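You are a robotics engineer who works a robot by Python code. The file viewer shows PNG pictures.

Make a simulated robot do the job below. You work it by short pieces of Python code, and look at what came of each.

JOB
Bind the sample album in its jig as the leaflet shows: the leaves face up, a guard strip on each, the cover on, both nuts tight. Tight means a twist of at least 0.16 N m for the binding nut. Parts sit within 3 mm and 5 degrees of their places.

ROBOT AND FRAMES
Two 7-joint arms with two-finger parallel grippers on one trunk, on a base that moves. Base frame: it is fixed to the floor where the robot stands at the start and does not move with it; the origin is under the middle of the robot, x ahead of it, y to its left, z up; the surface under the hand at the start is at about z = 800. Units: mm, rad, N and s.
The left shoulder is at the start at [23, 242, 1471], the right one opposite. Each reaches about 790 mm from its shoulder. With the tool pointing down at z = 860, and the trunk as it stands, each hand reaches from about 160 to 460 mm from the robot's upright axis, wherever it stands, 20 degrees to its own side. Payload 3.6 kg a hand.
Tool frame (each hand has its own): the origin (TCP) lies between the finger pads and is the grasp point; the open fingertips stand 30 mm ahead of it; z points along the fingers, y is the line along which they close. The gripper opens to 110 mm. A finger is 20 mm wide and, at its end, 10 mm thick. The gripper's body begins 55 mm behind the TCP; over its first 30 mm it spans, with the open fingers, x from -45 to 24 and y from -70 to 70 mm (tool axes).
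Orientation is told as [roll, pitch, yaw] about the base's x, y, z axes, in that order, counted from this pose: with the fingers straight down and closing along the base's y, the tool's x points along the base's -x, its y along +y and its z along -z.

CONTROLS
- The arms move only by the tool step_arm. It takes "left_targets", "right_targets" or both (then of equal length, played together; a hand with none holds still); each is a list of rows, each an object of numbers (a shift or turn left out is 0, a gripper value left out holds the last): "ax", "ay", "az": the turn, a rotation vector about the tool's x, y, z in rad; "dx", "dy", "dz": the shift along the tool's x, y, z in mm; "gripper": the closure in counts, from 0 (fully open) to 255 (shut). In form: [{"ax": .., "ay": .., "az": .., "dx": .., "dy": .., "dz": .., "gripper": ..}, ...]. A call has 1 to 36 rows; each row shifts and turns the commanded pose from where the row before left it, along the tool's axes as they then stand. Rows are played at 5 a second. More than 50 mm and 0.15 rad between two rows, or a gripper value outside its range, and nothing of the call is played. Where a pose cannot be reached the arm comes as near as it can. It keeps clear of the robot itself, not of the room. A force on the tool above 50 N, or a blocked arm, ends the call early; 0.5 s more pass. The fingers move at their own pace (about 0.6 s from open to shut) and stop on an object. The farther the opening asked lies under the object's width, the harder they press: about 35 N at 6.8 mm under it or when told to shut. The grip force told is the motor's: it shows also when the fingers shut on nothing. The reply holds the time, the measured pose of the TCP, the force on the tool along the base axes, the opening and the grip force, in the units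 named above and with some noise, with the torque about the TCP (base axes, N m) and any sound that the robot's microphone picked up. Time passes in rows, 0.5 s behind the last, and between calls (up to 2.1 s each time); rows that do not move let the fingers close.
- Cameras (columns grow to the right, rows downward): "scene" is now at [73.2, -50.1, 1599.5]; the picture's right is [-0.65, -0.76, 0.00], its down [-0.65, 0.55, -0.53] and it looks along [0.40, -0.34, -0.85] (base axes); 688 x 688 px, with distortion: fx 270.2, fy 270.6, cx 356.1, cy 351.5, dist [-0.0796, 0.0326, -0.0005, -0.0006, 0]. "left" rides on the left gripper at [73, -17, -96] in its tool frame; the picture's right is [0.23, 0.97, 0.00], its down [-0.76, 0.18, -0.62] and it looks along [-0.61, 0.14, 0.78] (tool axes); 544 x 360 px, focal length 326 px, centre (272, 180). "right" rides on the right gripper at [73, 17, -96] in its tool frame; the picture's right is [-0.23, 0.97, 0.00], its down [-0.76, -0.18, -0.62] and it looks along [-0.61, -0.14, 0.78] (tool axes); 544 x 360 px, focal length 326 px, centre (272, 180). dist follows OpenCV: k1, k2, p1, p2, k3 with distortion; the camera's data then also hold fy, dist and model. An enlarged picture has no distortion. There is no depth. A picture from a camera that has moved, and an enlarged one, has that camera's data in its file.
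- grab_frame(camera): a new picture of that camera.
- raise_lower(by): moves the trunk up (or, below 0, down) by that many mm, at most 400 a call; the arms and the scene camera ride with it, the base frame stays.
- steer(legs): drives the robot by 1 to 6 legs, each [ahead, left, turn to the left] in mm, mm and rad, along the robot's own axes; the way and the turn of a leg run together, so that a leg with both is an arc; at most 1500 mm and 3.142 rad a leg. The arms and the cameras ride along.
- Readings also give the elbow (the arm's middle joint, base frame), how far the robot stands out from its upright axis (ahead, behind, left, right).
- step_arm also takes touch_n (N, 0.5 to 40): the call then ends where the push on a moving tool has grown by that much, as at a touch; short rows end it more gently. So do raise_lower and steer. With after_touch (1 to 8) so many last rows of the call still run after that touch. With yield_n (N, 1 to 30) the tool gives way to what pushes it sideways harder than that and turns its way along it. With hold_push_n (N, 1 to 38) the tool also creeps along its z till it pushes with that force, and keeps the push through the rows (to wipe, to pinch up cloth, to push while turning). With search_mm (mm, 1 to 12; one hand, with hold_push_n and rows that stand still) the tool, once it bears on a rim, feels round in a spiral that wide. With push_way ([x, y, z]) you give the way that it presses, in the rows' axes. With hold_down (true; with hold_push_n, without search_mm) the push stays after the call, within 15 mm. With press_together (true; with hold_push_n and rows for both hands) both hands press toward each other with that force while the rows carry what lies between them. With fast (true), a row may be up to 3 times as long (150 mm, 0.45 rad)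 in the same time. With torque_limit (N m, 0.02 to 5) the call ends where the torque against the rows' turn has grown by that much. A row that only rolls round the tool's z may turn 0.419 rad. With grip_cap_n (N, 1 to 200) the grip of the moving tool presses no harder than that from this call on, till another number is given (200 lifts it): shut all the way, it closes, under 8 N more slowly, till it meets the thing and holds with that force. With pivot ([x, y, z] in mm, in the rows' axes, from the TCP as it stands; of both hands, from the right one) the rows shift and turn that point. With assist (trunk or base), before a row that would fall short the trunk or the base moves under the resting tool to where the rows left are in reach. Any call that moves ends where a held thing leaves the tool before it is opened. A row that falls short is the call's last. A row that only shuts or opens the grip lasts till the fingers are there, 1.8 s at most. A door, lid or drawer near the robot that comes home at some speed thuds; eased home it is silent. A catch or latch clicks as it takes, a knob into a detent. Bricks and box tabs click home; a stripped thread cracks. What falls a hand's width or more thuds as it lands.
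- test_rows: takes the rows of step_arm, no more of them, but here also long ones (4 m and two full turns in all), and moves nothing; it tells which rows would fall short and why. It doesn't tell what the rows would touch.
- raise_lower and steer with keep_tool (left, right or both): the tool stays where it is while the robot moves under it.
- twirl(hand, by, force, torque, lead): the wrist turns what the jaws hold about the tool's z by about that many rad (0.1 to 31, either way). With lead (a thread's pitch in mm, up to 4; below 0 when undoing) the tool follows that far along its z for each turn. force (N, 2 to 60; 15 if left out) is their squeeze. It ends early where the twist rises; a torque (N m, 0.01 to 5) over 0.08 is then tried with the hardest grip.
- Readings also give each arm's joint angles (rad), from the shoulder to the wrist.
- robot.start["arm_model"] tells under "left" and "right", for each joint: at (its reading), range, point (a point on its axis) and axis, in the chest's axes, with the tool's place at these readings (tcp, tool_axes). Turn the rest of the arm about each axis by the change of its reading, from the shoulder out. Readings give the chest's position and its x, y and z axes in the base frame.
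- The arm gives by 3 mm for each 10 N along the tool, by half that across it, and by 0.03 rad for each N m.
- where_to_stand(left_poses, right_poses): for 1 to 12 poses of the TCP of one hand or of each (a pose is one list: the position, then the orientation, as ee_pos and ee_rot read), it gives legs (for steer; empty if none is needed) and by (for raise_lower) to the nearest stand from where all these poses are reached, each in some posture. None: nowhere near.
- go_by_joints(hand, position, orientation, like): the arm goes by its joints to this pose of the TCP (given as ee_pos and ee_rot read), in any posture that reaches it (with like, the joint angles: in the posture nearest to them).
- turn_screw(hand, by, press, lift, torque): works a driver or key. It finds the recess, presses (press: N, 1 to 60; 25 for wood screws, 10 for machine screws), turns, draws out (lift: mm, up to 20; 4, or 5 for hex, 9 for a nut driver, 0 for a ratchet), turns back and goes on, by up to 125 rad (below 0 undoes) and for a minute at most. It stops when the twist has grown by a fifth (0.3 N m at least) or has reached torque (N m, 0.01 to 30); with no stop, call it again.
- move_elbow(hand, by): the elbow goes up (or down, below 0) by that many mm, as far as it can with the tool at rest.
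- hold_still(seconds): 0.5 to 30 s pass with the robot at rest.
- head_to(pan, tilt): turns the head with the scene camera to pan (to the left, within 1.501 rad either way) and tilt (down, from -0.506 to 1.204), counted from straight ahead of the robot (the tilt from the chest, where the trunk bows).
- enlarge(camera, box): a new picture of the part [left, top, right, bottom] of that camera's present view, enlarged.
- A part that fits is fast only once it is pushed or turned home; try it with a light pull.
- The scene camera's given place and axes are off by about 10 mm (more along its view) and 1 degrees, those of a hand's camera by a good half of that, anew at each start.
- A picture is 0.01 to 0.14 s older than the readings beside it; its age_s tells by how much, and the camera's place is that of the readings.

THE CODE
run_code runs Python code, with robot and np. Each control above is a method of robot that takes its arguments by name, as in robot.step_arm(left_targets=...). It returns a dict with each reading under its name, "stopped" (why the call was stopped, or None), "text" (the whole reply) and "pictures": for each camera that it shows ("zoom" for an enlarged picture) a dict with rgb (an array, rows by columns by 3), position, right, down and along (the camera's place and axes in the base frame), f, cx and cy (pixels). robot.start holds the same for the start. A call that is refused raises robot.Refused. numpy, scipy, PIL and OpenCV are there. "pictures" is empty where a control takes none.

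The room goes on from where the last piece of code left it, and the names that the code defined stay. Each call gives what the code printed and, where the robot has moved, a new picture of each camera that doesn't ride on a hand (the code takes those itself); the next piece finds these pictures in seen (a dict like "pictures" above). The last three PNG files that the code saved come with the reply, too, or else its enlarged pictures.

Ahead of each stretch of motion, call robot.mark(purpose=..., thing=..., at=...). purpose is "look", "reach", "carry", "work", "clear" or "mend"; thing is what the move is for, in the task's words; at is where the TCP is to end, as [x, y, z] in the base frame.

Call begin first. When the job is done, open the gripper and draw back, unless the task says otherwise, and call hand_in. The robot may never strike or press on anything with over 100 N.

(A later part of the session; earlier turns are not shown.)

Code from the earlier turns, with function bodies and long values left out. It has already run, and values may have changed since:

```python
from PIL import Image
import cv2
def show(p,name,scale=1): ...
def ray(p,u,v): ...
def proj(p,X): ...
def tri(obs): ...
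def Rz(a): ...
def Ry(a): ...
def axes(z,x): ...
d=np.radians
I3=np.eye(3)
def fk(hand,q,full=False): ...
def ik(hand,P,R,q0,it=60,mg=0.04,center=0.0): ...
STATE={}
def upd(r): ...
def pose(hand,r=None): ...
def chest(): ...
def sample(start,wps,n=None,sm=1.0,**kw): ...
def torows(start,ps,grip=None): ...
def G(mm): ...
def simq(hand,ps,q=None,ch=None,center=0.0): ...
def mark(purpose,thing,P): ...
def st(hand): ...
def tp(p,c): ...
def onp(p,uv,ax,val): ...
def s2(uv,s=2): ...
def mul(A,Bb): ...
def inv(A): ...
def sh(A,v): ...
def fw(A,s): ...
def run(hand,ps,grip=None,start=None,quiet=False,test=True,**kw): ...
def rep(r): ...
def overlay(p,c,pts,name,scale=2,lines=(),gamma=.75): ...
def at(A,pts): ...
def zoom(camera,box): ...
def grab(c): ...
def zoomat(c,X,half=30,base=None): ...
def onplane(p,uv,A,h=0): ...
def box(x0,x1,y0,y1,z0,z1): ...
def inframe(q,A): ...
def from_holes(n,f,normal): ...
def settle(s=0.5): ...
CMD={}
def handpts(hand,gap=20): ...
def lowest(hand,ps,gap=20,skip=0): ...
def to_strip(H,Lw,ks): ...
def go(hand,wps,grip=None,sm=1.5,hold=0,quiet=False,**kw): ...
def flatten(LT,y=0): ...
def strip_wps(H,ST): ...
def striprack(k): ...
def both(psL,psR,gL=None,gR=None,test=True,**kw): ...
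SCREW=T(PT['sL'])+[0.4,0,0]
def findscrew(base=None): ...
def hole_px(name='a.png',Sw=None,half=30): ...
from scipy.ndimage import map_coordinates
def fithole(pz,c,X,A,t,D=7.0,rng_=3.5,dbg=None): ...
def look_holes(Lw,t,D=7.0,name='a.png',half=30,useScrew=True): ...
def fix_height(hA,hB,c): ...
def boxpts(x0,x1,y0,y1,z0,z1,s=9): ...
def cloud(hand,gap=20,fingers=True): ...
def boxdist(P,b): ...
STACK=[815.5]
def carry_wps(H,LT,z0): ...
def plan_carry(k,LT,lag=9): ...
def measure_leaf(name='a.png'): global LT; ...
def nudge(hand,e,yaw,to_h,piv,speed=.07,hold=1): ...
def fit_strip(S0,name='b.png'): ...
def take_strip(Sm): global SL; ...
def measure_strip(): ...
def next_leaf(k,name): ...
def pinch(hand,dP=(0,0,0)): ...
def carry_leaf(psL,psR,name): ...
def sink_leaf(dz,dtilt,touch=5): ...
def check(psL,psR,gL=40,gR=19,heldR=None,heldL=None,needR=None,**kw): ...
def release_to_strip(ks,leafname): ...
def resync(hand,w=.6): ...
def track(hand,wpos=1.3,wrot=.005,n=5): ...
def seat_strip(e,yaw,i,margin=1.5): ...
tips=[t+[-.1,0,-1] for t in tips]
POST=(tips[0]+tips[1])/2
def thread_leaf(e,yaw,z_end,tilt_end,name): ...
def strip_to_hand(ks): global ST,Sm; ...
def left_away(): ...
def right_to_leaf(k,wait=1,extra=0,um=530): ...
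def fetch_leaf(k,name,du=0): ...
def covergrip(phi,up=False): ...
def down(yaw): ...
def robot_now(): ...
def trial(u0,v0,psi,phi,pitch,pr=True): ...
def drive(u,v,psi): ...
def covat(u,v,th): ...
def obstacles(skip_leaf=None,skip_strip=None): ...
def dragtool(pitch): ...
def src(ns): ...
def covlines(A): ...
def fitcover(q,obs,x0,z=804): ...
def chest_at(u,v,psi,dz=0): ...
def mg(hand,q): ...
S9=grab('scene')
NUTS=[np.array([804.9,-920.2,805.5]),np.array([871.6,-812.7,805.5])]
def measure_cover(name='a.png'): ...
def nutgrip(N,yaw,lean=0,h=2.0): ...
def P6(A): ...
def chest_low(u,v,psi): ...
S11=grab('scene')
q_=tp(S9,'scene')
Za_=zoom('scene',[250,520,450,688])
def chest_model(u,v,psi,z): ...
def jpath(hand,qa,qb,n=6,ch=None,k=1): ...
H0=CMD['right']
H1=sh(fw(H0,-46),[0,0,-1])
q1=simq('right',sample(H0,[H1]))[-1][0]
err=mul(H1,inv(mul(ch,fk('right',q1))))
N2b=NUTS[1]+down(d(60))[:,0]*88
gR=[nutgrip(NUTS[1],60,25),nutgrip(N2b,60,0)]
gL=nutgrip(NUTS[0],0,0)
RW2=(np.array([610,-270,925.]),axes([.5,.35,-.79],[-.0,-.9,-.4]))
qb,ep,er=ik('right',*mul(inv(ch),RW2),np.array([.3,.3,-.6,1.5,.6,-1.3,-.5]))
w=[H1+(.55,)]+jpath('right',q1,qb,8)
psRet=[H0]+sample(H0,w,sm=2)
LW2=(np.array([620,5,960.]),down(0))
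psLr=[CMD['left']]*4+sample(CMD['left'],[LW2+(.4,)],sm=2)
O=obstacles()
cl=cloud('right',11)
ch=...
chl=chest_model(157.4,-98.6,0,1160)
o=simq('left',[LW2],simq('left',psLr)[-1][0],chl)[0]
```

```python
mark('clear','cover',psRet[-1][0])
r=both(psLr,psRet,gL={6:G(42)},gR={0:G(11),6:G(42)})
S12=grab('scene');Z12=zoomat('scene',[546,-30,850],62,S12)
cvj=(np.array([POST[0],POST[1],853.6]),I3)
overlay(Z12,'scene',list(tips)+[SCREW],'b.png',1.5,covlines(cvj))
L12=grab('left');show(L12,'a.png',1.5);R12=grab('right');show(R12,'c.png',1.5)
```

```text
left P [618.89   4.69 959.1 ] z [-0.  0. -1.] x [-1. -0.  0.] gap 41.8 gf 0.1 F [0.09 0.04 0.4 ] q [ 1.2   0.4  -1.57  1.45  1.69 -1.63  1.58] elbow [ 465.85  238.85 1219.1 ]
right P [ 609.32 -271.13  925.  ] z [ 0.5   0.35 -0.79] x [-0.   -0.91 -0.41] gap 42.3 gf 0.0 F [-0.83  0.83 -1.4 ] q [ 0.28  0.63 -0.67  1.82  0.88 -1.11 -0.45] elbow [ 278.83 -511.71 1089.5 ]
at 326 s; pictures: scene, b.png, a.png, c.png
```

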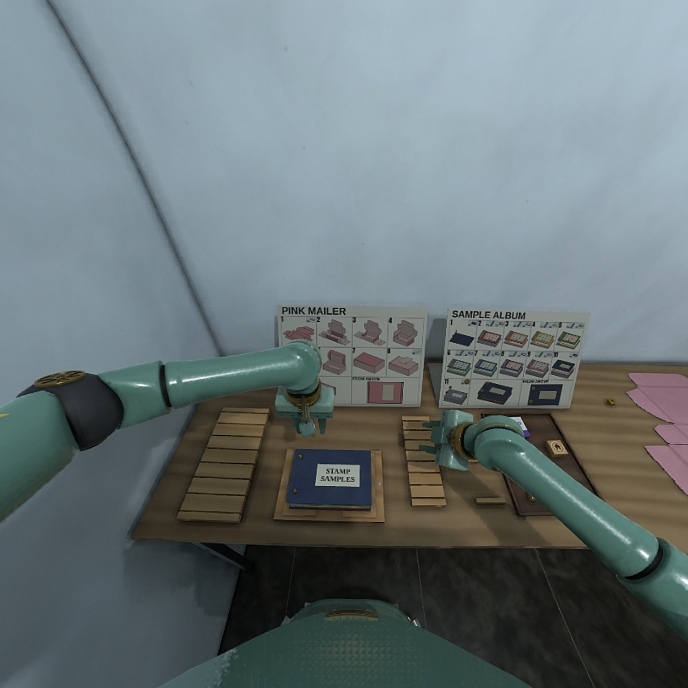

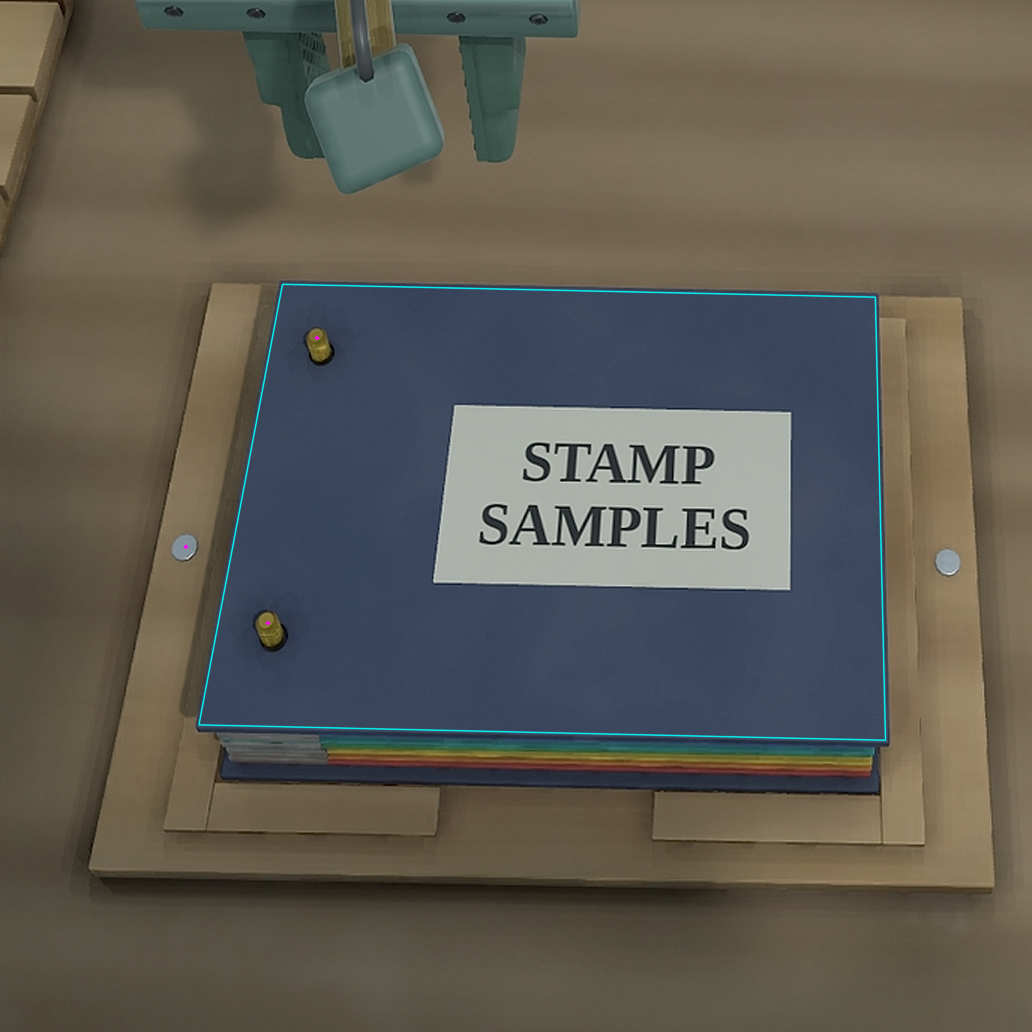

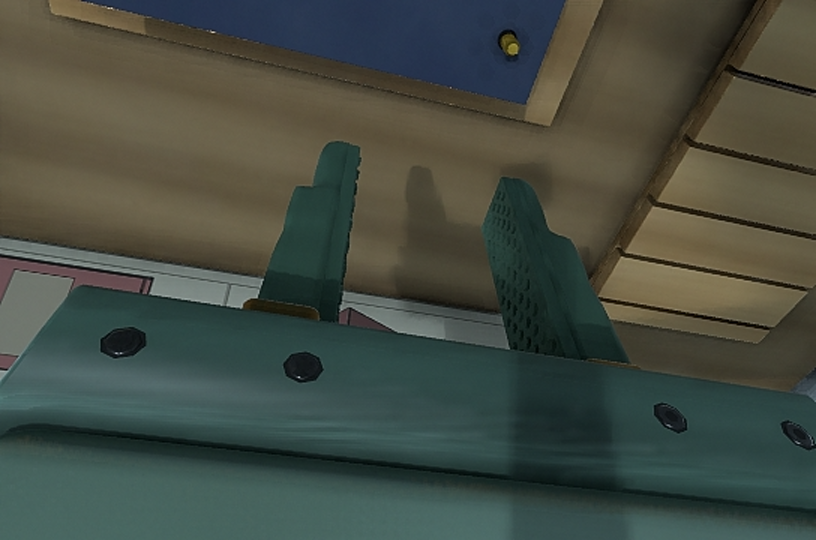

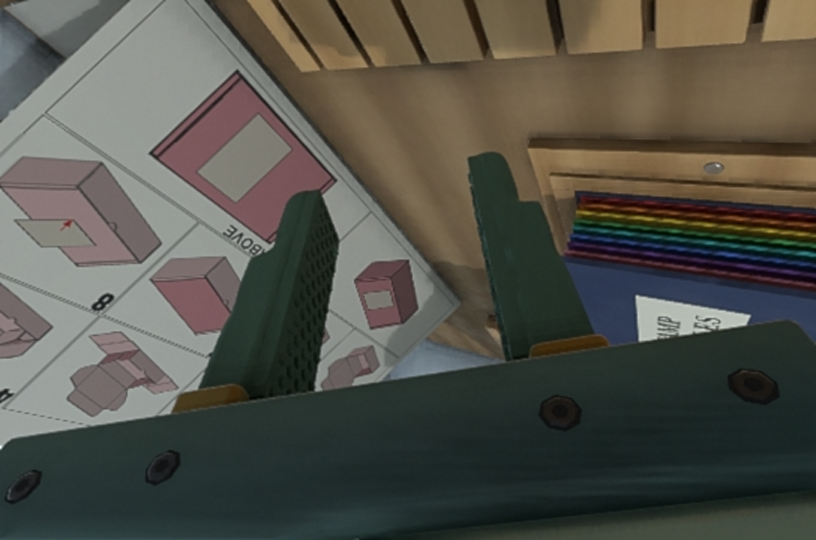

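```python
R13=zoom('right',[370,90,544,206]);show(R13,'c.png',1.5)
mark('reach','binding nuts',CMD['left'][0])
r=upd(robot.raise_lower(by=-185,keep_tool='both'));rep(r);print(r['text'])
st('left');st('right');print(chest())
S13=grab('scene');Image.fromarray(cv2.resize((255*(S13['rgb'][500:688,230:470]/255.)**.6).astype(np.uint8),None,fx=4,fy=4,interpolation=cv2.INTER_CUBIC)).save('b.png')
```

```text
t: 329.1
left_ee_pos: [562.4, -258.9, 958.4]
left_ee_rot: [0.002, 0.001, -0.438]
left_ft_force: [-0.5, -0.5, -0.3]
left_torque: [0.01, 0.02, -0.03]
left_finger_gap: 41.8
left_finger_force: 0.1
left_joint angles: [1.689, 0.525, -1.522, 1.861, 2.171, -1.962, 1.972]
left_elbow: [589.7, 28.2, 1142.0]
right_ee_pos: [436.3, -504.7, 924.6]
right_ee_rot: [-0.526, -0.416, 1.135]
right_ft_force: [0.0, -0.5, 0.3]
right_torque: [-0.02, 0.0, 0.01]
right_finger_gap: 42.3
right_finger_force: 0.0
right_joint angles: [0.599, 0.805, -0.55, 2.356, 1.316, -1.717, 0.061]
right_elbow: [89.6, -652.6, 958.0]
trunk travel left (down, up): [-269.0, 494.0]
robot x, y, heading: [100.5, -156.2, -0.435]
stands out: [520.0, 301.0, 432.0, 531.0]
chest position: [157.8, -181.5, 1157.9]
chest axes: [[0.8931, -0.4145, -0.1746], [0.421, 0.9071, 0.0001], [0.1584, -0.0736, 0.9846]]
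head pan, tilt: [-0.002, 0.75]
left P [619.11   4.69 958.4 ] z [-0.  0. -1.] x [-1. -0.  0.] gap 41.8 gf 0.1 F [-0.24 -0.67 -0.3 ] q [ 1.69  0.53 -1.52  1.86  2.17 -1.96  1.97] elbow [ 521.8   276.17 1142.  ]
right P [ 609.44 -271.4   924.6 ] z [ 0.5   0.35 -0.79] x [ 0.   -0.91 -0.4 ] gap 42.3 gf 0.0 F [ 0.21 -0.45  0.3 ] q [ 0.6   0.81 -0.55  2.36  1.32 -1.72  0.06] elbow [ 358.48 -552.64  958.  ]
(array([ 219.98,  -97.22, 1157.9 ]), array([[ 0.98, -0.  ,  0.17],
       [ 0.  ,  1.  ,  0.  ],
       [-0.17,  0.  ,  0.98]]))
at 329 s; pictures: scene, c.png, b.png
```

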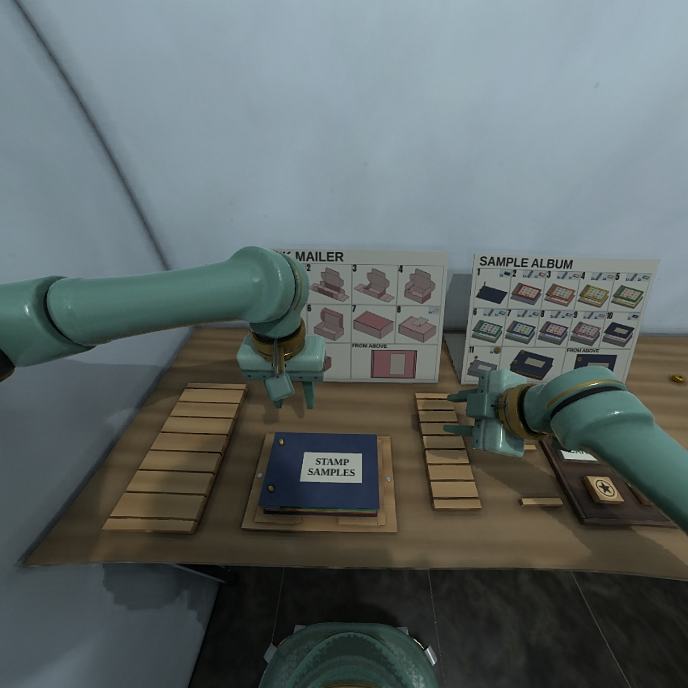

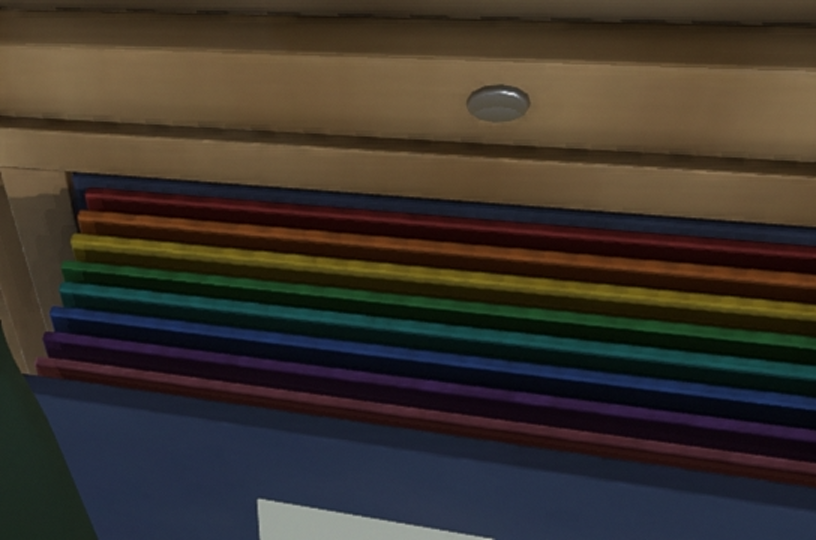

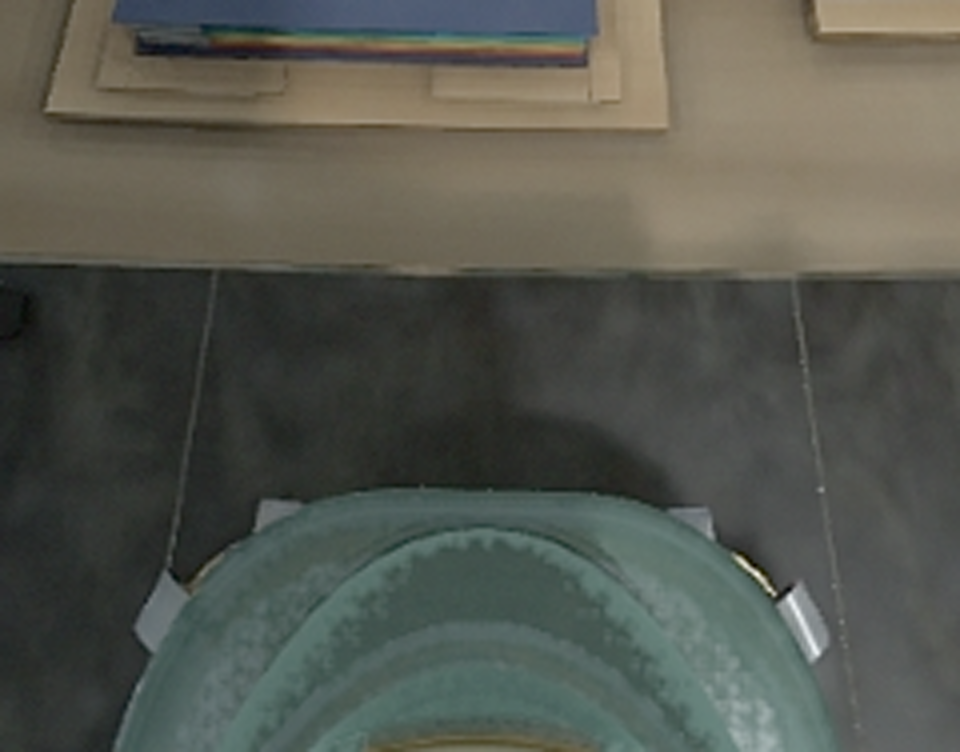

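```python
CMD['left']=pose('left');CMD['right']=pose('right')
Mv=mul((np.array([236,-892,0.]),Rz(0)),inv(robot_now()))
mark('reach','binding nuts',mul(Mv,CMD['left'])[0])
r=drive(236,-892,0)
CMD['left']=pose('left');CMD['right']=pose('right')
S14=grab('scene');Z14=zoomat('scene',[840,-865,805],50,S14)
def nutlines(N,R=I3,r_=11,h=4.7):
    t=np.linspace(0,2*np.pi,40);c_=np.stack([np.cos(t),np.sin(t),0*t],1)
    return [at((np.array(N,float),R),c_*r_+[0,0,h]),at((np.array(N,float),R),c_*r_-[0,0,h]),at((np.array(N,float),R),c_*3+[0,0,h])]
overlay(Z14,'scene',[],'b.png',1.5,nutlines(NUTS[0])+nutlines(NUTS[1]))
L14=grab('left');overlay(L14,'left',[],'a.png',1.5,nutlines(NUTS[0])+nutlines(NUTS[1]))
R14=grab('right');overlay(R14,'right',[],'c.png',1.5,nutlines(NUTS[0])+nutlines(NUTS[1]))
st('left');st('right')
```

```text
robot at [ 230.63 -892.06    0.  ] -0.9 [520.0, 302.0, 432.0, 531.0]
right [ 0.66 -2.96  0.1 ] [ 1. -1.  1.]
left [ 0.63 -3.11  1.1 ] [-0. -0.  2.]
left P [ 694.98 -801.07  959.5 ] z [-0.  0. -1.] x [-1.    0.02  0.  ] gap 41.8 gf 0.0 F [-0.49  0.1  -1.5 ] q [ 1.69  0.53 -1.52  1.86  2.17 -1.96  1.97] elbow [ 601.36 -526.86 1138.9 ]
right P [  679.82 -1076.75   924.7 ] z [ 0.51  0.34 -0.79] x [-0.01 -0.91 -0.41] gap 42.3 gf 0.0 F [-0.12  0.5   0.8 ] q [ 0.6   0.8  -0.55  2.36  1.32 -1.72  0.06] elbow [  422.83 -1351.98   957.9 ]
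at 334 s; pictures: scene, b.png, a.png, c.png
```

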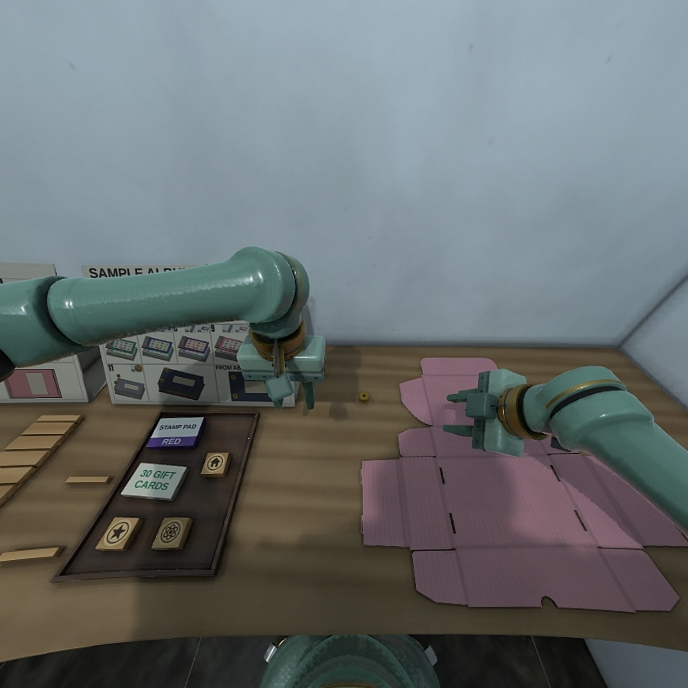

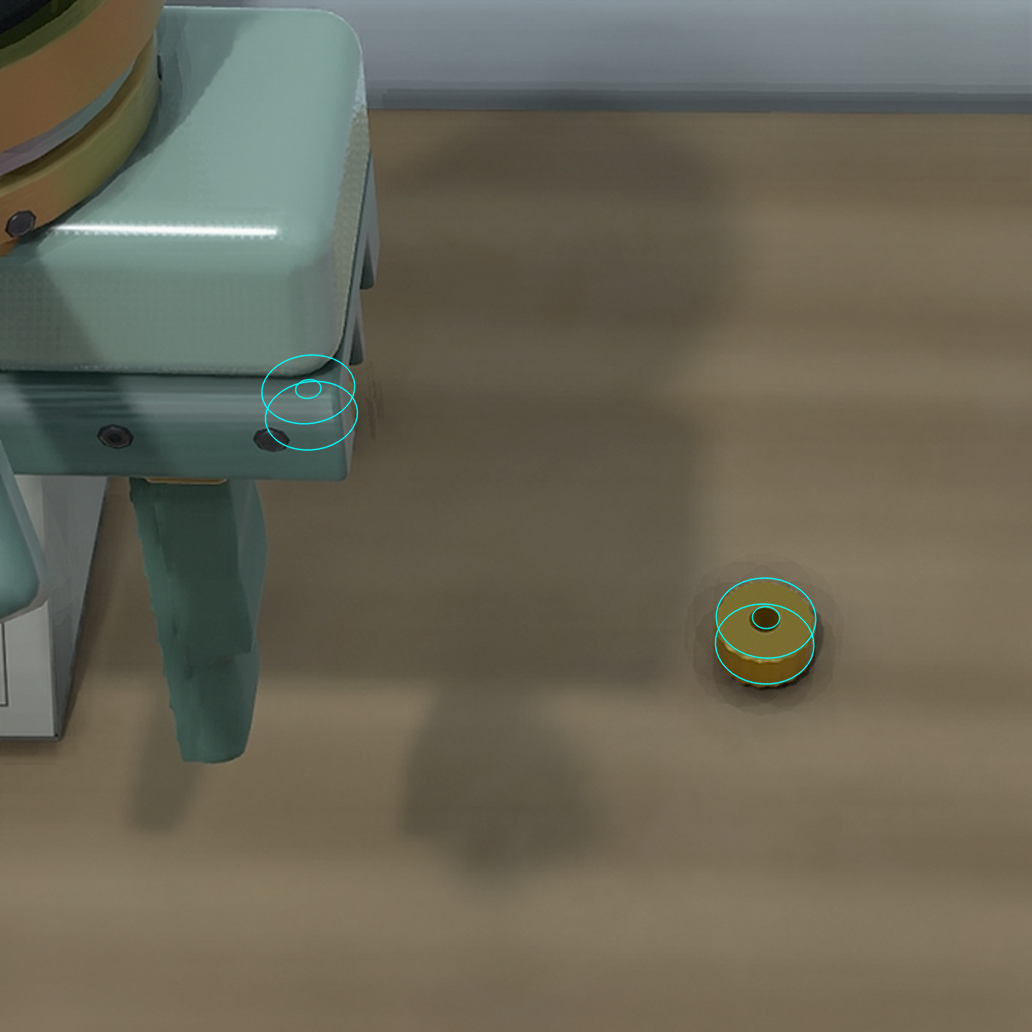

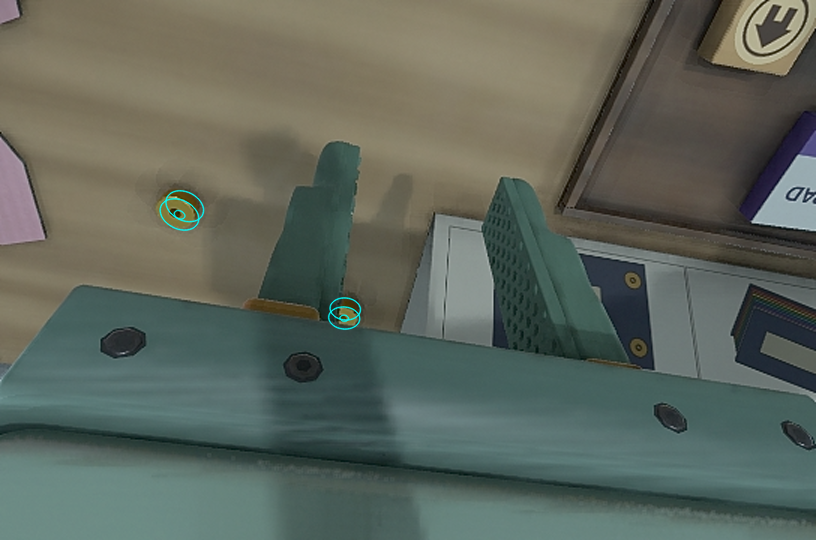

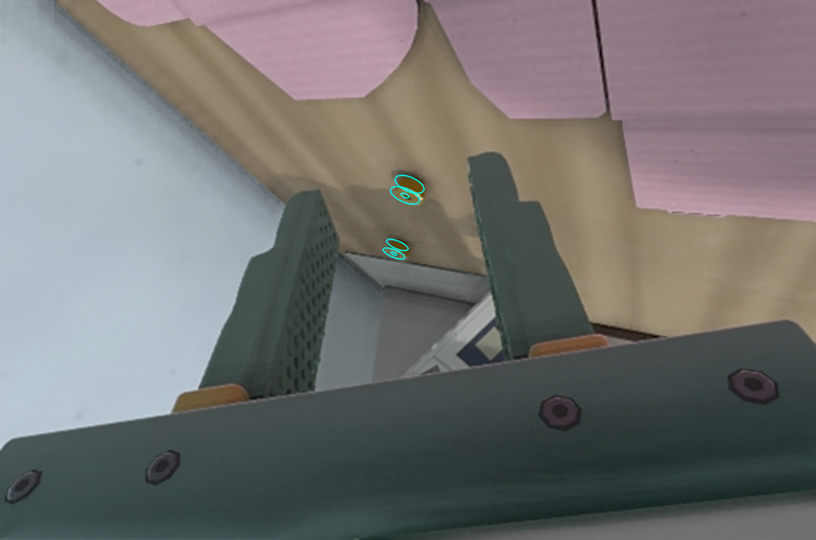

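```python
def nutfit(pz,c,A,free='xy',rng_=3.,r_=10.9,rh=3.1,h=4.7,mask=None,dbg=None,bottom=True):
    """fit a nut (pose A, origin at its middle) by its edges; shifts along the axes of A"""
    q=tp(pz,c);im=np.log(cv2.GaussianBlur(pz['rgb'].astype(np.float32),(0,0),1.0)+10)
    t=np.linspace(0,2*np.pi,90,endpoint=False);N=np.stack([np.cos(t),np.sin(t),0*t],1)
    cam=A[1].T@(q['position']-A[0]);sg=np.sign(cam[2]);vis=N@cam>r_+8
    P=[N*r_+[0,0,h*sg],N[::2]*rh+[0,0,h*sg]];NN=[N,N[::2]]
    if bottom: P.append(N[vis]*r_-[0,0,h*sg]);NN.append(N[vis])
    P=np.concatenate(P);NN=np.concatenate(NN)
    if mask is not None: k=mask(P);P=P[k];NN=NN[k]
    def score(C):
        def smp(e):
            uv=proj(q,at(A,(C[:,None,:]+P+e*NN).reshape(-1,3)))
            return np.stack([map_coordinates(im[...,k],[uv[:,1],uv[:,0]],order=1,mode='nearest') for k in range(3)],1).reshape(len(C),-1,3)
        return np.sqrt(np.linalg.norm(smp(-.3)-smp(.3),axis=2)).mean(1)
    best=np.zeros(3);ry=-cam/np.linalg.norm(cam)
    for R_,stp in((rng_,.25),(.35,.05)):
        g_=np.arange(-R_,R_+1e-6,stp);gz=np.arange(-R_,R_+1e-6,stp*2)*2 if 'z' in free else np.zeros(1)
        Gd=np.stack(np.meshgrid(g_,g_,gz),-1).reshape(-1,3);C=best+Gd*[1,1,0]+Gd[:,2:]*ry
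        sc=np.concatenate([score(C[i:i+2000]) for i in range(0,len(C),2000)]);best=C[sc.argmax()]
    o=(255*(pz['rgb']/255.)**.7).astype(np.uint8).copy()
    for x in proj(q,at(A,best+P)): cv2.circle(o,(int(x[0]*16),int(x[1]*16)),14,(255,0,255),-1,cv2.LINE_AA,4)
    if dbg is not None: dbg.append(o)
    return at(A,best)[0],round(float(sc.max()),2)
gL=nutgrip(NUTS[0],0,0,2.0);print(gL[0])
hov=sh(gL,[0,0,16])
ps=sample(CMD['left'],[sh(gL,[-12,14,55])+(.9,),hov+(.45,)],sm=2)+[hov]
O=obstacles();cl=cloud('left',42)
print([min((round(boxdist(at(p_,cl),v)),k) for k,v in O.items()) for p_ in ps]);check(ps,[],42,42)
mark('reach','binding nut (near one)',gL[0])
r=run('left',ps,start=CMD['left']);CMD['left']=hov;print(pose('left')[0]-hov[0])
dbg=[];zl=zoomat('left',NUTS[0],50);X,s_=nutfit(zl,'left',(NUTS[0],I3),dbg=dbg);H=pose('left');print('nut',X,s_,'in tool',H[1].T@(X-H[0]))
zr=zoomat('right',NUTS[0]+[0,0,8],30);o2=overlay(zr,'right',at(H,[[x_,y_,30] for x_ in(-10,10) for y_ in(-21,21)]),None,1,nutlines(NUTS[0]))
Image.fromarray(np.vstack([dbg[0],o2])).resize((816,1080)).save('a.png')
```

```text
[ 804.9 -920.2  832.8]
[(97, 'leaflet3'), (81, 'leaflet2'), (67, 'leaflet2'), (62, 'leaflet5'), (64, 'leaflet5'), (49, 'table'), (33, 'table'), (21, 'table'), (17, 'table'), (17, 'table')]
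hands 104 | left  | right 
left P [ 803.58 -919.65  848.6 ] z [-0. -0. -1.] x [-1.  0.  0.] gap 41.8 gf 0.2 F [-0.44  0.23 -0.2 ] q [ 1.47 -0.05 -1.49  0.88  1.85 -1.77  1.5 ] elbow [ 612.55 -700.8  1072.1 ]
[-1.32  0.55 -0.2 ]
nut [ 802.2 -920.5  805.5] 0.67 in tool [ 1.29 -0.81 43.1 ]
at 336 s; pictures: scene, a.png
```

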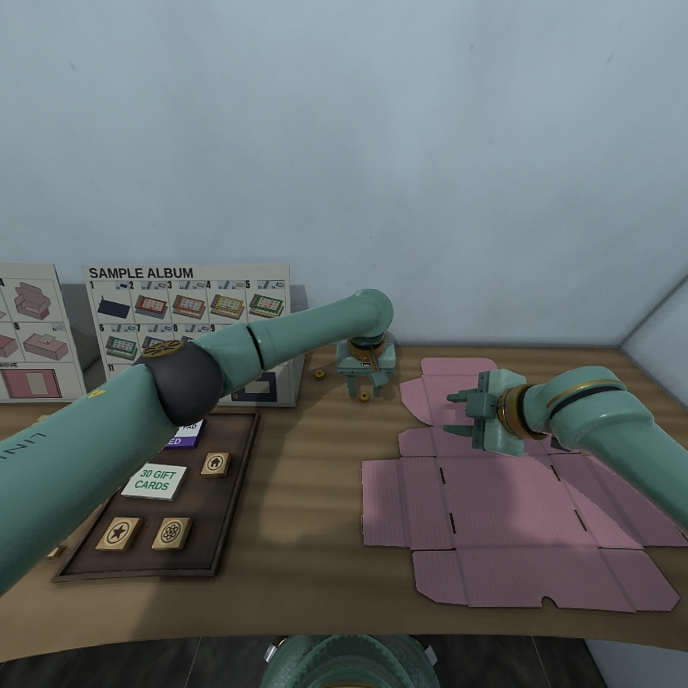

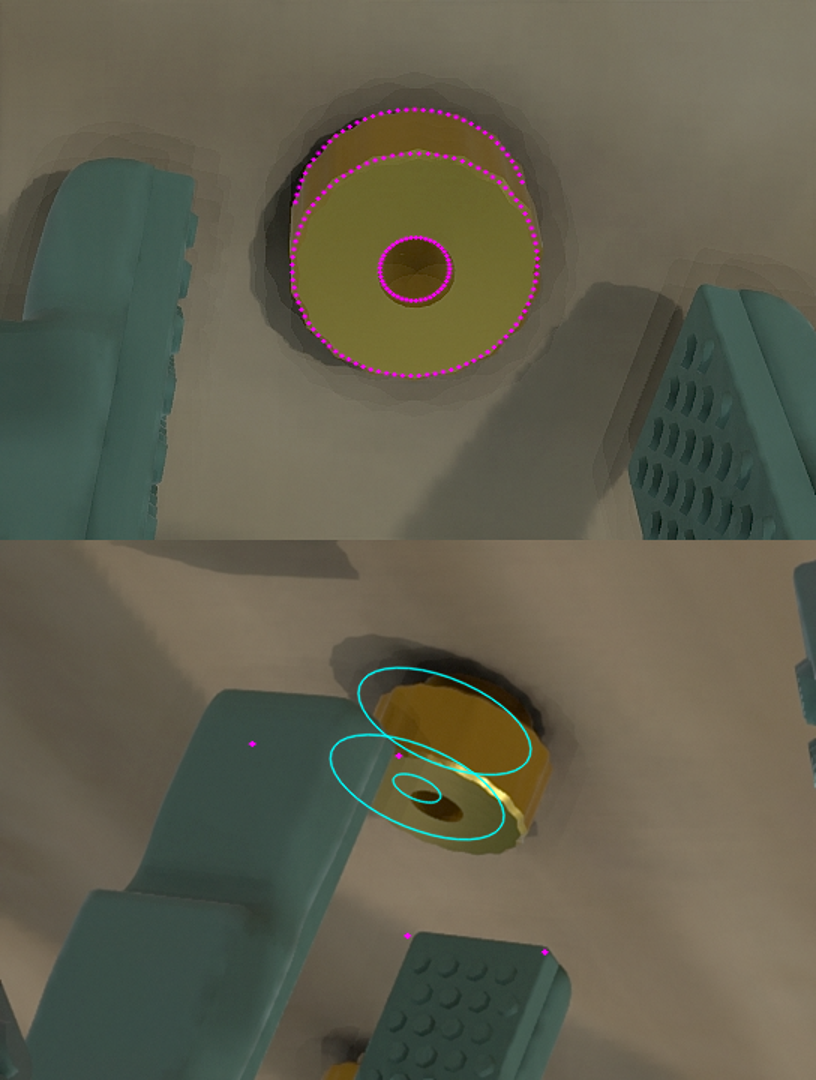

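```python
zr=zoomat('right',NUTS[0]+[-2,0,3],18);zs=zoomat('scene',NUTS[0]+[0,0,8],22);zs2=zoomat('scene',NUTS[1],12)
def gam(p,g=.6): return (255*(p['rgb']/255.)**g).astype(np.uint8)
Image.fromarray(cv2.resize(gam(zr),None,fx=2,fy=2,interpolation=cv2.INTER_CUBIC)).save('a.png')
Image.fromarray(np.hstack([gam(zs),gam(zs2)])).save('b.png')
```

```text
at 336 s; pictures: a.png, b.png
```

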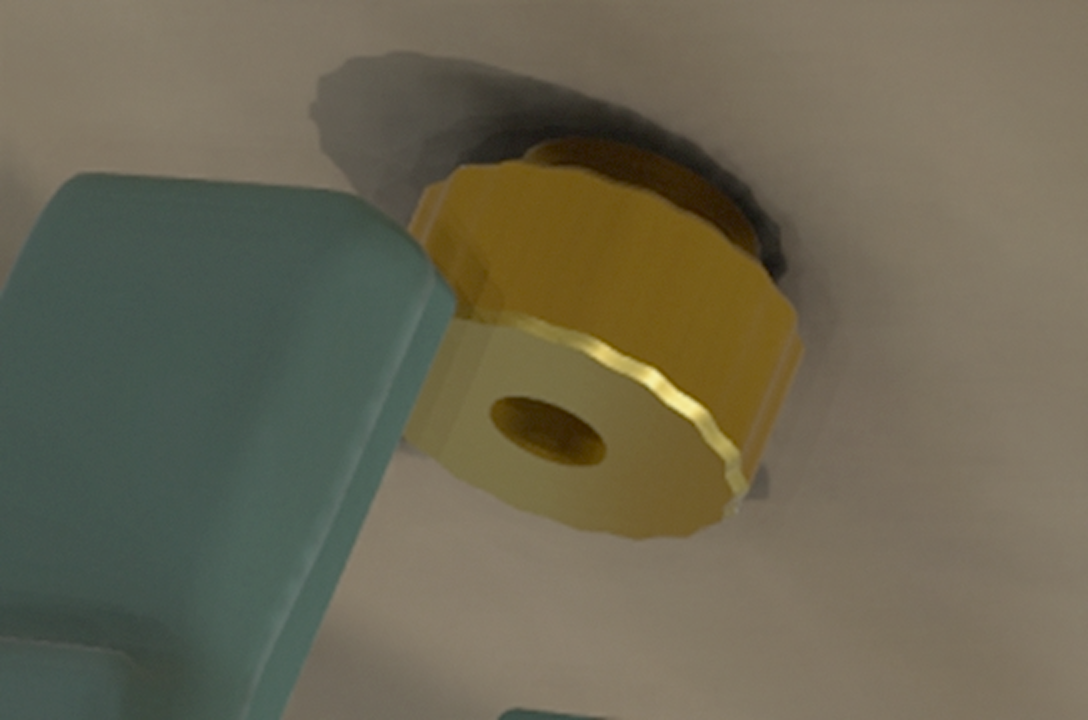

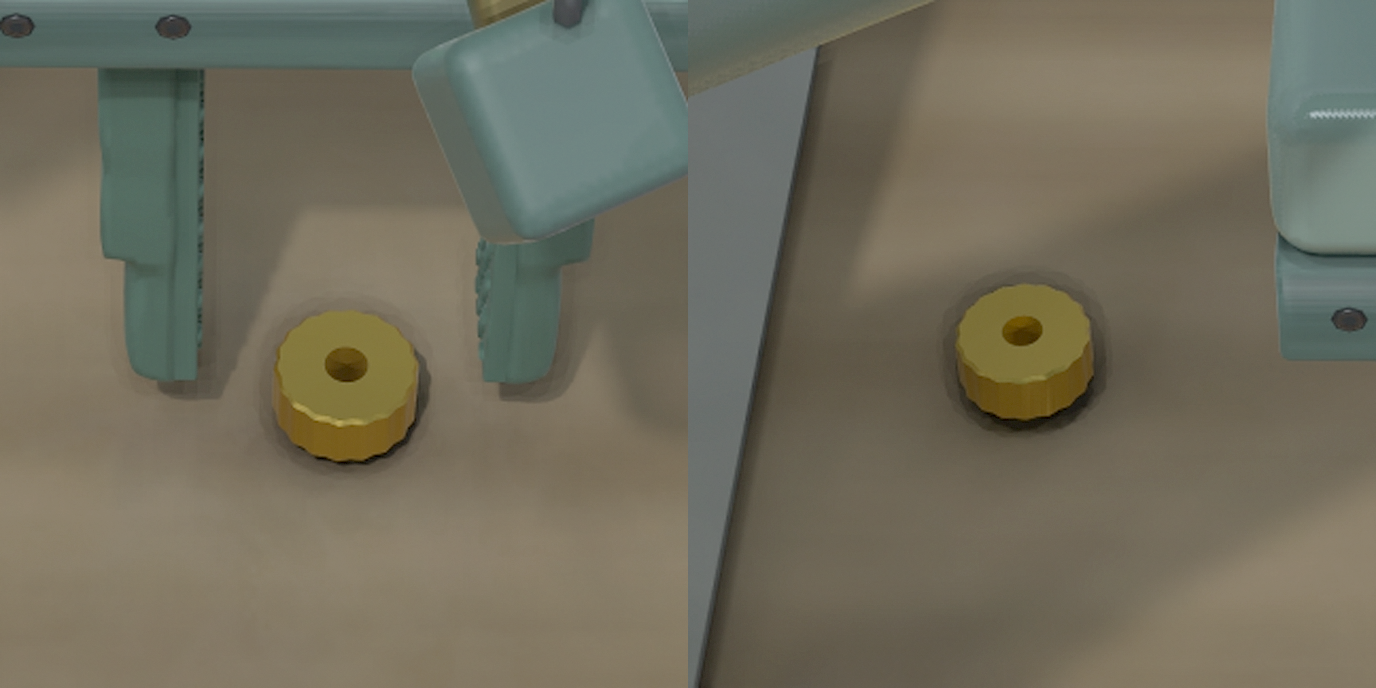

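```python
ql,qr,qs=tp(zl,'left'),tp(zr,'right'),tp(zs,'scene')
ol,orr,os_=(ql,*s2((416,271),1.5)),(qr,*s2((548,430),2)),(qs,346,364)
X,res_=tri([ol,orr,os_]);print(X,res_);print(tri([ol,orr]),tri([orr,os_]))
H=pose('left');print('in tool',H[1].T@(X-H[0]))
# head height and collar from the side view
def on_cyl(q,uv,c,rad):
    o_,dd=ray(q,*uv);a_=dd[:2]@dd[:2];b_=(o_-c)[:2]@dd[:2];c_=(o_-c)[:2]@(o_-c)[:2]-rad**2;t_=(-b_-np.sqrt(b_*b_-a_*c_))/a_;return o_+dd*t_
Xr=onp(qr,s2((548,430)),2,X[2])
print('top rim',on_cyl(qr,s2((598,340)),Xr,11),'head foot',on_cyl(qr,s2((655,194)),Xr,11),'collar foot',on_cyl(qr,s2((668,162)),Xr,7))
print('collar width',np.linalg.norm(onp(qr,s2((524,156)),2,803)-onp(qr,s2((760,255)),2,803)),'hole',np.linalg.norm(onp(qr,s2((490,410)),2,X[2])-onp(qr,s2((607,451)),2,X[2])))
print('head D left cam',np.linalg.norm(onp(ql,s2((290,262),1.5),2,X[2])-onp(ql,s2((541,268),1.5),2,X[2])),'scene',np.linalg.norm(onp(qs,(276,368),2,X[2])-onp(qs,(419,370),2,X[2])))
# where the finger ends lie in the tool frame, by the left camera
for uv,y_ in(((193,177),-20.9),((703,286),20.9)):
    o_,dd=ray(ql,*s2(uv,1.5));o_=H[1].T@(o_-H[0]);dd=H[1].T@dd;print(o_+dd*(30-o_[2])/dd[2])
```

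```text
[ 801.58 -920.13  812.51] [0.6147053146552117, 0.41244694707462126, 0.8288878459980652]
(array([ 800.96, -920.66,  812.7 ]), [0.1649263175184598, 0.16492631751860753]) (array([ 802.01, -919.64,  812.31]), [0.516289145332389, 0.5162891453325067])
in tool [ 1.93 -0.45 36.09]
top rim [ 793.95 -928.84  811.96] head foot [ 794.07 -928.94  802.91] collar foot [ 796.46 -925.72  798.75]
collar width 13.409358561435424 hole 6.67041644611739
head D left cam 21.978358055705918 scene 21.93099333576231
[  9.52 -21.62  30.  ]
[ 9.25 22.02 30.  ]
at 336 s; pictures: none, as the robot has not moved
```

```python
HH=4.6
def nut_in_tool(hand,z_top,name='a.png',free='xy',x0=(0,0),R=I3,mask=None,rng_=3.,bottom=True):
    H=pose(hand);A=mul(H,(np.array([x0[0],x0[1],z_top+HH]),R));dbg=[]
    z_=zoomat(hand,A[0],52);X,s_=nutfit(z_,hand,A,free,rng_,h=HH,rh=3.3,dbg=dbg,mask=mask,bottom=bottom)
    if name: Image.fromarray(cv2.resize(dbg[0],None,fx=1.5,fy=1.5,interpolation=cv2.INTER_CUBIC)).save(name)
    x=H[1].T@(X-H[0])-[0,0,HH];print(hand,'nut top in tool',x,s_);return x
tgt=sh(CMD['left'],[-3.0,0,-15.1])
mark('reach','binding nut (near one)',tgt[0])
r=go('left',[sh(CMD['left'],[-2.6,0,-6])+(.25,),tgt+(.15,)],sm=1,hold=1)
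x=nut_in_tool('left',21,free='xyz')
zr=zoomat('right',NUTS[0]+[-2,0,3],25);Image.fromarray(cv2.resize(gam(zr),None,fx=1.5,fy=1.5,interpolation=cv2.INTER_CUBIC)).save('b.png')
```

```text
left P [ 802.16 -919.22  832.4 ] z [-0. -0. -1.] x [-1.  0.  0.] gap 41.8 gf 0.1 F [ 0.85 -0.16 -0.2 ] q [ 1.45 -0.06 -1.49  0.87  1.82 -1.74  1.48] elbow [ 611.49 -705.38 1064.8 ]
left nut top in tool [ 0.36 -1.78 19.53] 0.82
at 337 s; pictures: scene, a.png, b.png
```

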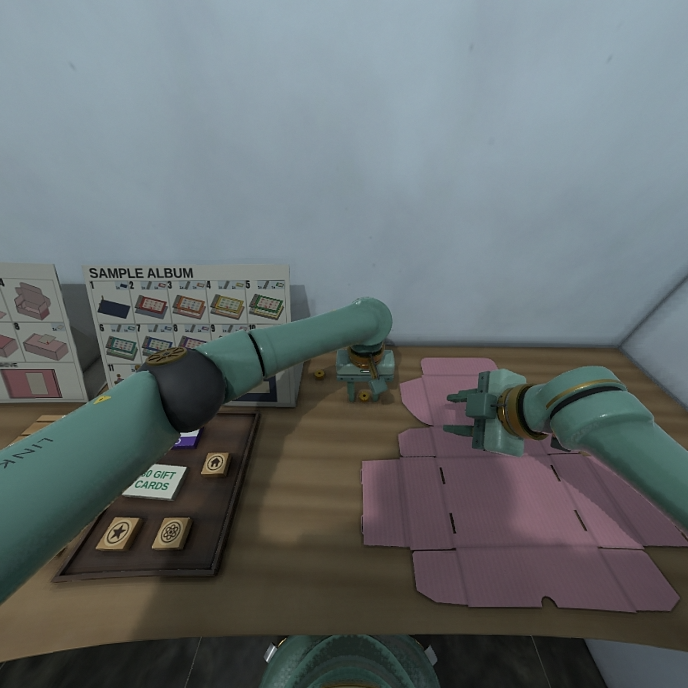

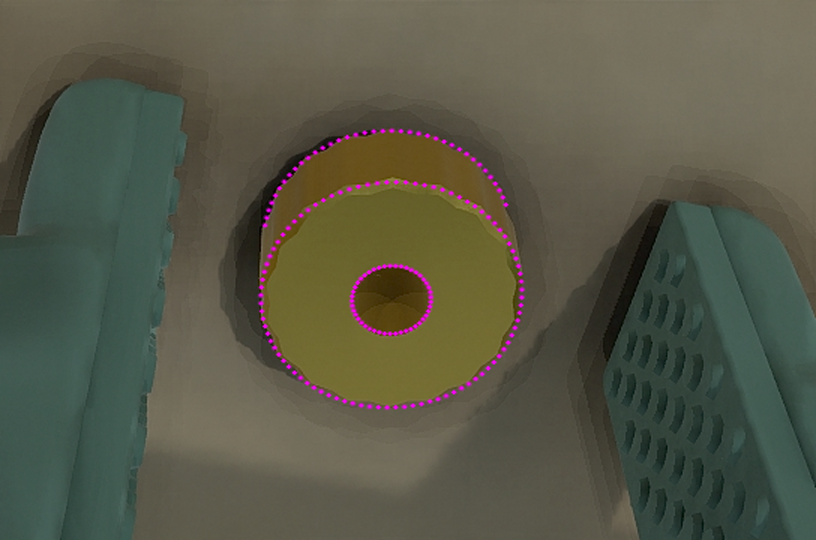

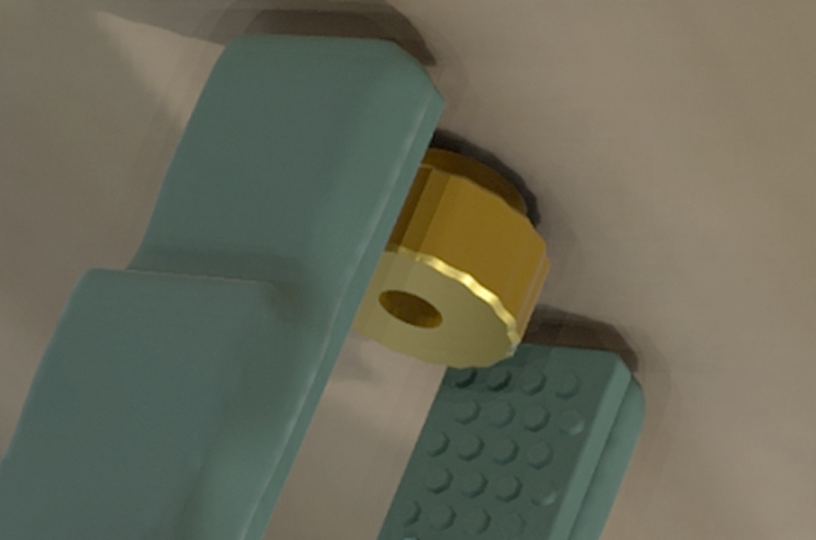

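```python
r=pinch('left',(0,-1.6,0.9));print(STATE['left_torque'])
x=nut_in_tool('left',21,free='xyz',mask=lambda P:np.abs(P[:,1])<9.3)
zr=zoomat('right',NUTS[0]+[-2,0,3],25);Image.fromarray(cv2.resize(gam(zr),None,fx=1.5,fy=1.5,interpolation=cv2.INTER_CUBIC)).save('b.png')
```

```text
left P [ 801.37 -920.36  834.2 ] z [-0. -0. -1.] x [-1.  0.  0.] gap 20.9 gf 35.1 F [-0.19 -0.31  0.2 ] q [ 1.45 -0.06 -1.49  0.87  1.82 -1.75  1.48] elbow [ 615.07 -705.47 1066.7 ]
[-0.02, 0.01, 0.01]
left nut top in tool [-0.42  0.07 20.05] 0.85
at 338 s; pictures: scene, a.png, b.png
```

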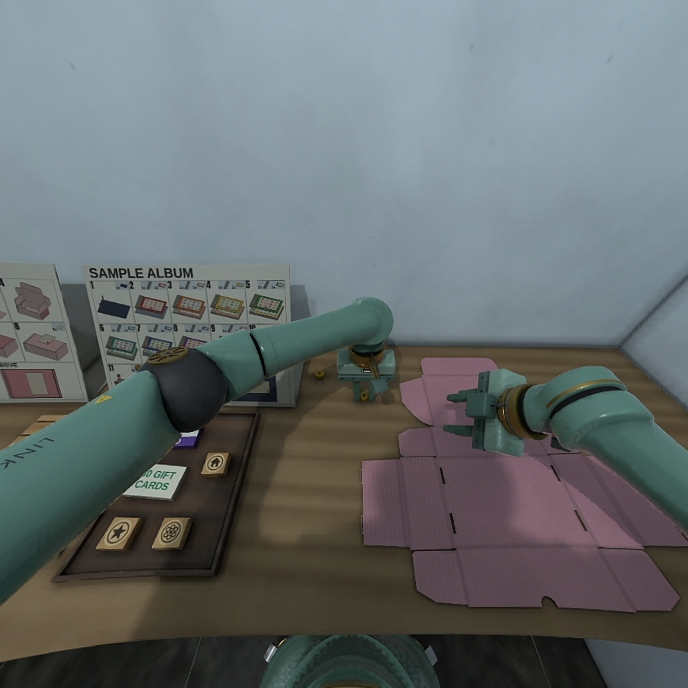

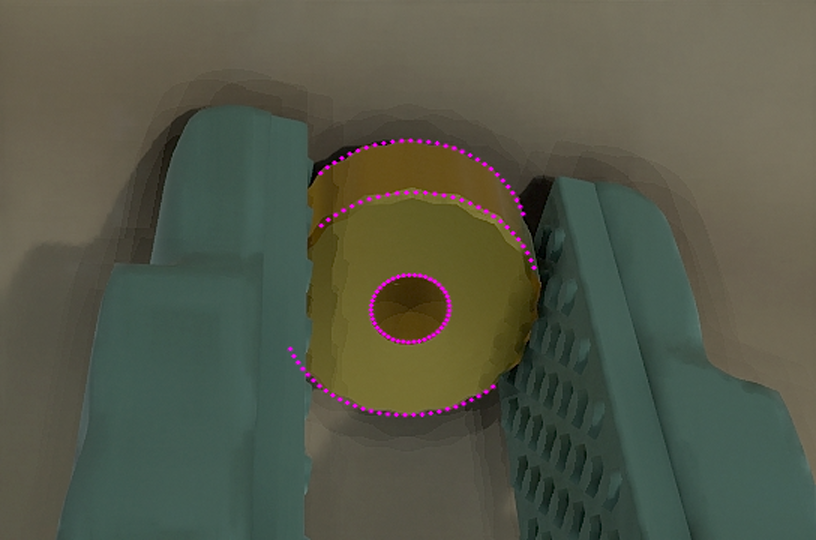

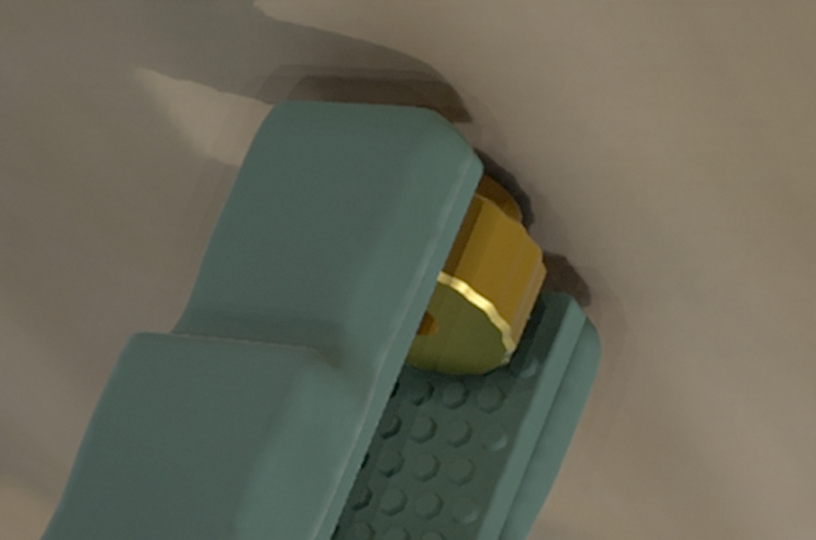

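```python
NL=np.array([-0.6,0,20.4])
NUTS[1]=np.array([868.4,-812.6,807.9])
def leangrip(c,yaw,lean,zc): R=down(d(yaw))@Ry(-d(lean));return (np.array(c,float)-R@[0,0,zc],R)
g2=leangrip(NUTS[1],60,23,28.3);hov2=fw(g2,-20)
C0=CMD['left'];LW3=(np.array([665,-770,925.]),down(0))
psL=sample(C0,[sh(C0,[-4,4,30])+(.6,),LW3+(.9,)],sm=2)
psR=[CMD['right']]*2+sample(CMD['right'],[fw(g2,-65)+(.75,),hov2+(.4,)],sm=2)+[hov2]
O=obstacles();print(len(psL),len(psR))
print([min((round(boxdist(at(p_,cloud('right',42)),v)),k) for k,v in O.items()) for p_ in psR+[g2]])
print([min((round(boxdist(at(p_,cloud('left',22)),v)),k) for k,v in O.items()) for p_ in psL])
m=check(psL,psR,22,42)
for o in simq('right',psR+[g2])[::2]: print(o[0].round(2),round(o[1],1),o[3].round(),o[4].round())
print(robot.test_rows(right_targets=torows(CMD['right'],psR+[g2]))['text'])
```

```text
10 18
[(81, 'table'), (81, 'table'), (80, 'table'), (78, 'table'), (76, 'table'), (74, 'table'), (72, 'table'), (70, 'table'), (68, 'table'), (66, 'table'), (64, 'table'), (61, 'leaflet2'), (42, 'leaflet2'), (31, 'leaflet2'), (26, 'leaflet1'), (22, 'leaflet1'), (19, 'table'), (19, 'table'), (0, 'table')]
[(9, 'table'), (22, 'table'), (37, 'table'), (47, 'table'), (56, 'table'), (65, 'table'), (75, 'table'), (84, 'table'), (81, 'tray'), (79, 'tray')]
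hands 76 | left 9:table | right 
[ 0.59  0.81 -0.55  2.36  1.32 -1.71  0.05] 0.0 [  423. -1353.   959.] [  583. -1142.  1075.]
[ 0.62  0.78 -0.57  2.33  1.32 -1.74  0.08] 0.0 [  431. -1346.   956.] [  590. -1135.  1075.]
[ 0.76  0.61 -0.68  2.18  1.35 -1.86  0.21] 0.0 [  475. -1303.   947.] [  628. -1094.  1076.]
[ 0.88  0.44 -0.76  1.97  1.37 -1.92  0.3 ] 0.0 [  515. -1253.   948.] [  673. -1047.  1076.]
[ 0.98  0.27 -0.8   1.71  1.36 -1.92  0.34] 0.0 [  545. -1201.   958.] [  719. -1000.  1075.]
[ 1.08  0.09 -0.81  1.4   1.34 -1.87  0.32] 0.0 [  569. -1146.   979.] [ 765. -955. 1072.]
[ 1.19 -0.08 -0.8   1.03  1.3  -1.75  0.23] 0.0 [  585. -1092.  1010.] [ 806. -914. 1066.]
[ 1.22 -0.16 -0.81  0.83  1.24 -1.61  0.11] 0.0 [  585. -1068.  1021.] [ 819. -898. 1041.]
[ 1.23 -0.19 -0.82  0.74  1.21 -1.54  0.05] 0.0 [  584. -1059.  1024.] [ 822. -893. 1027.]
[ 1.25 -0.25 -0.82  0.59  1.18 -1.43 -0.04] 0.0 [  583. -1043.  1033.] [ 826. -886. 1009.]
right hand would fall short: row 9, 10, 11, 12, 13, 14, 15, 16, 19 (row 9: the arm would meet the other arm; short by 23.0 mm and 0.052 rad; the last pose is in reach with the trunk moved by -150.0 mm; with assist the robot looks for a place from which the rows are in reach)
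at 338 s; pictures: scene
```

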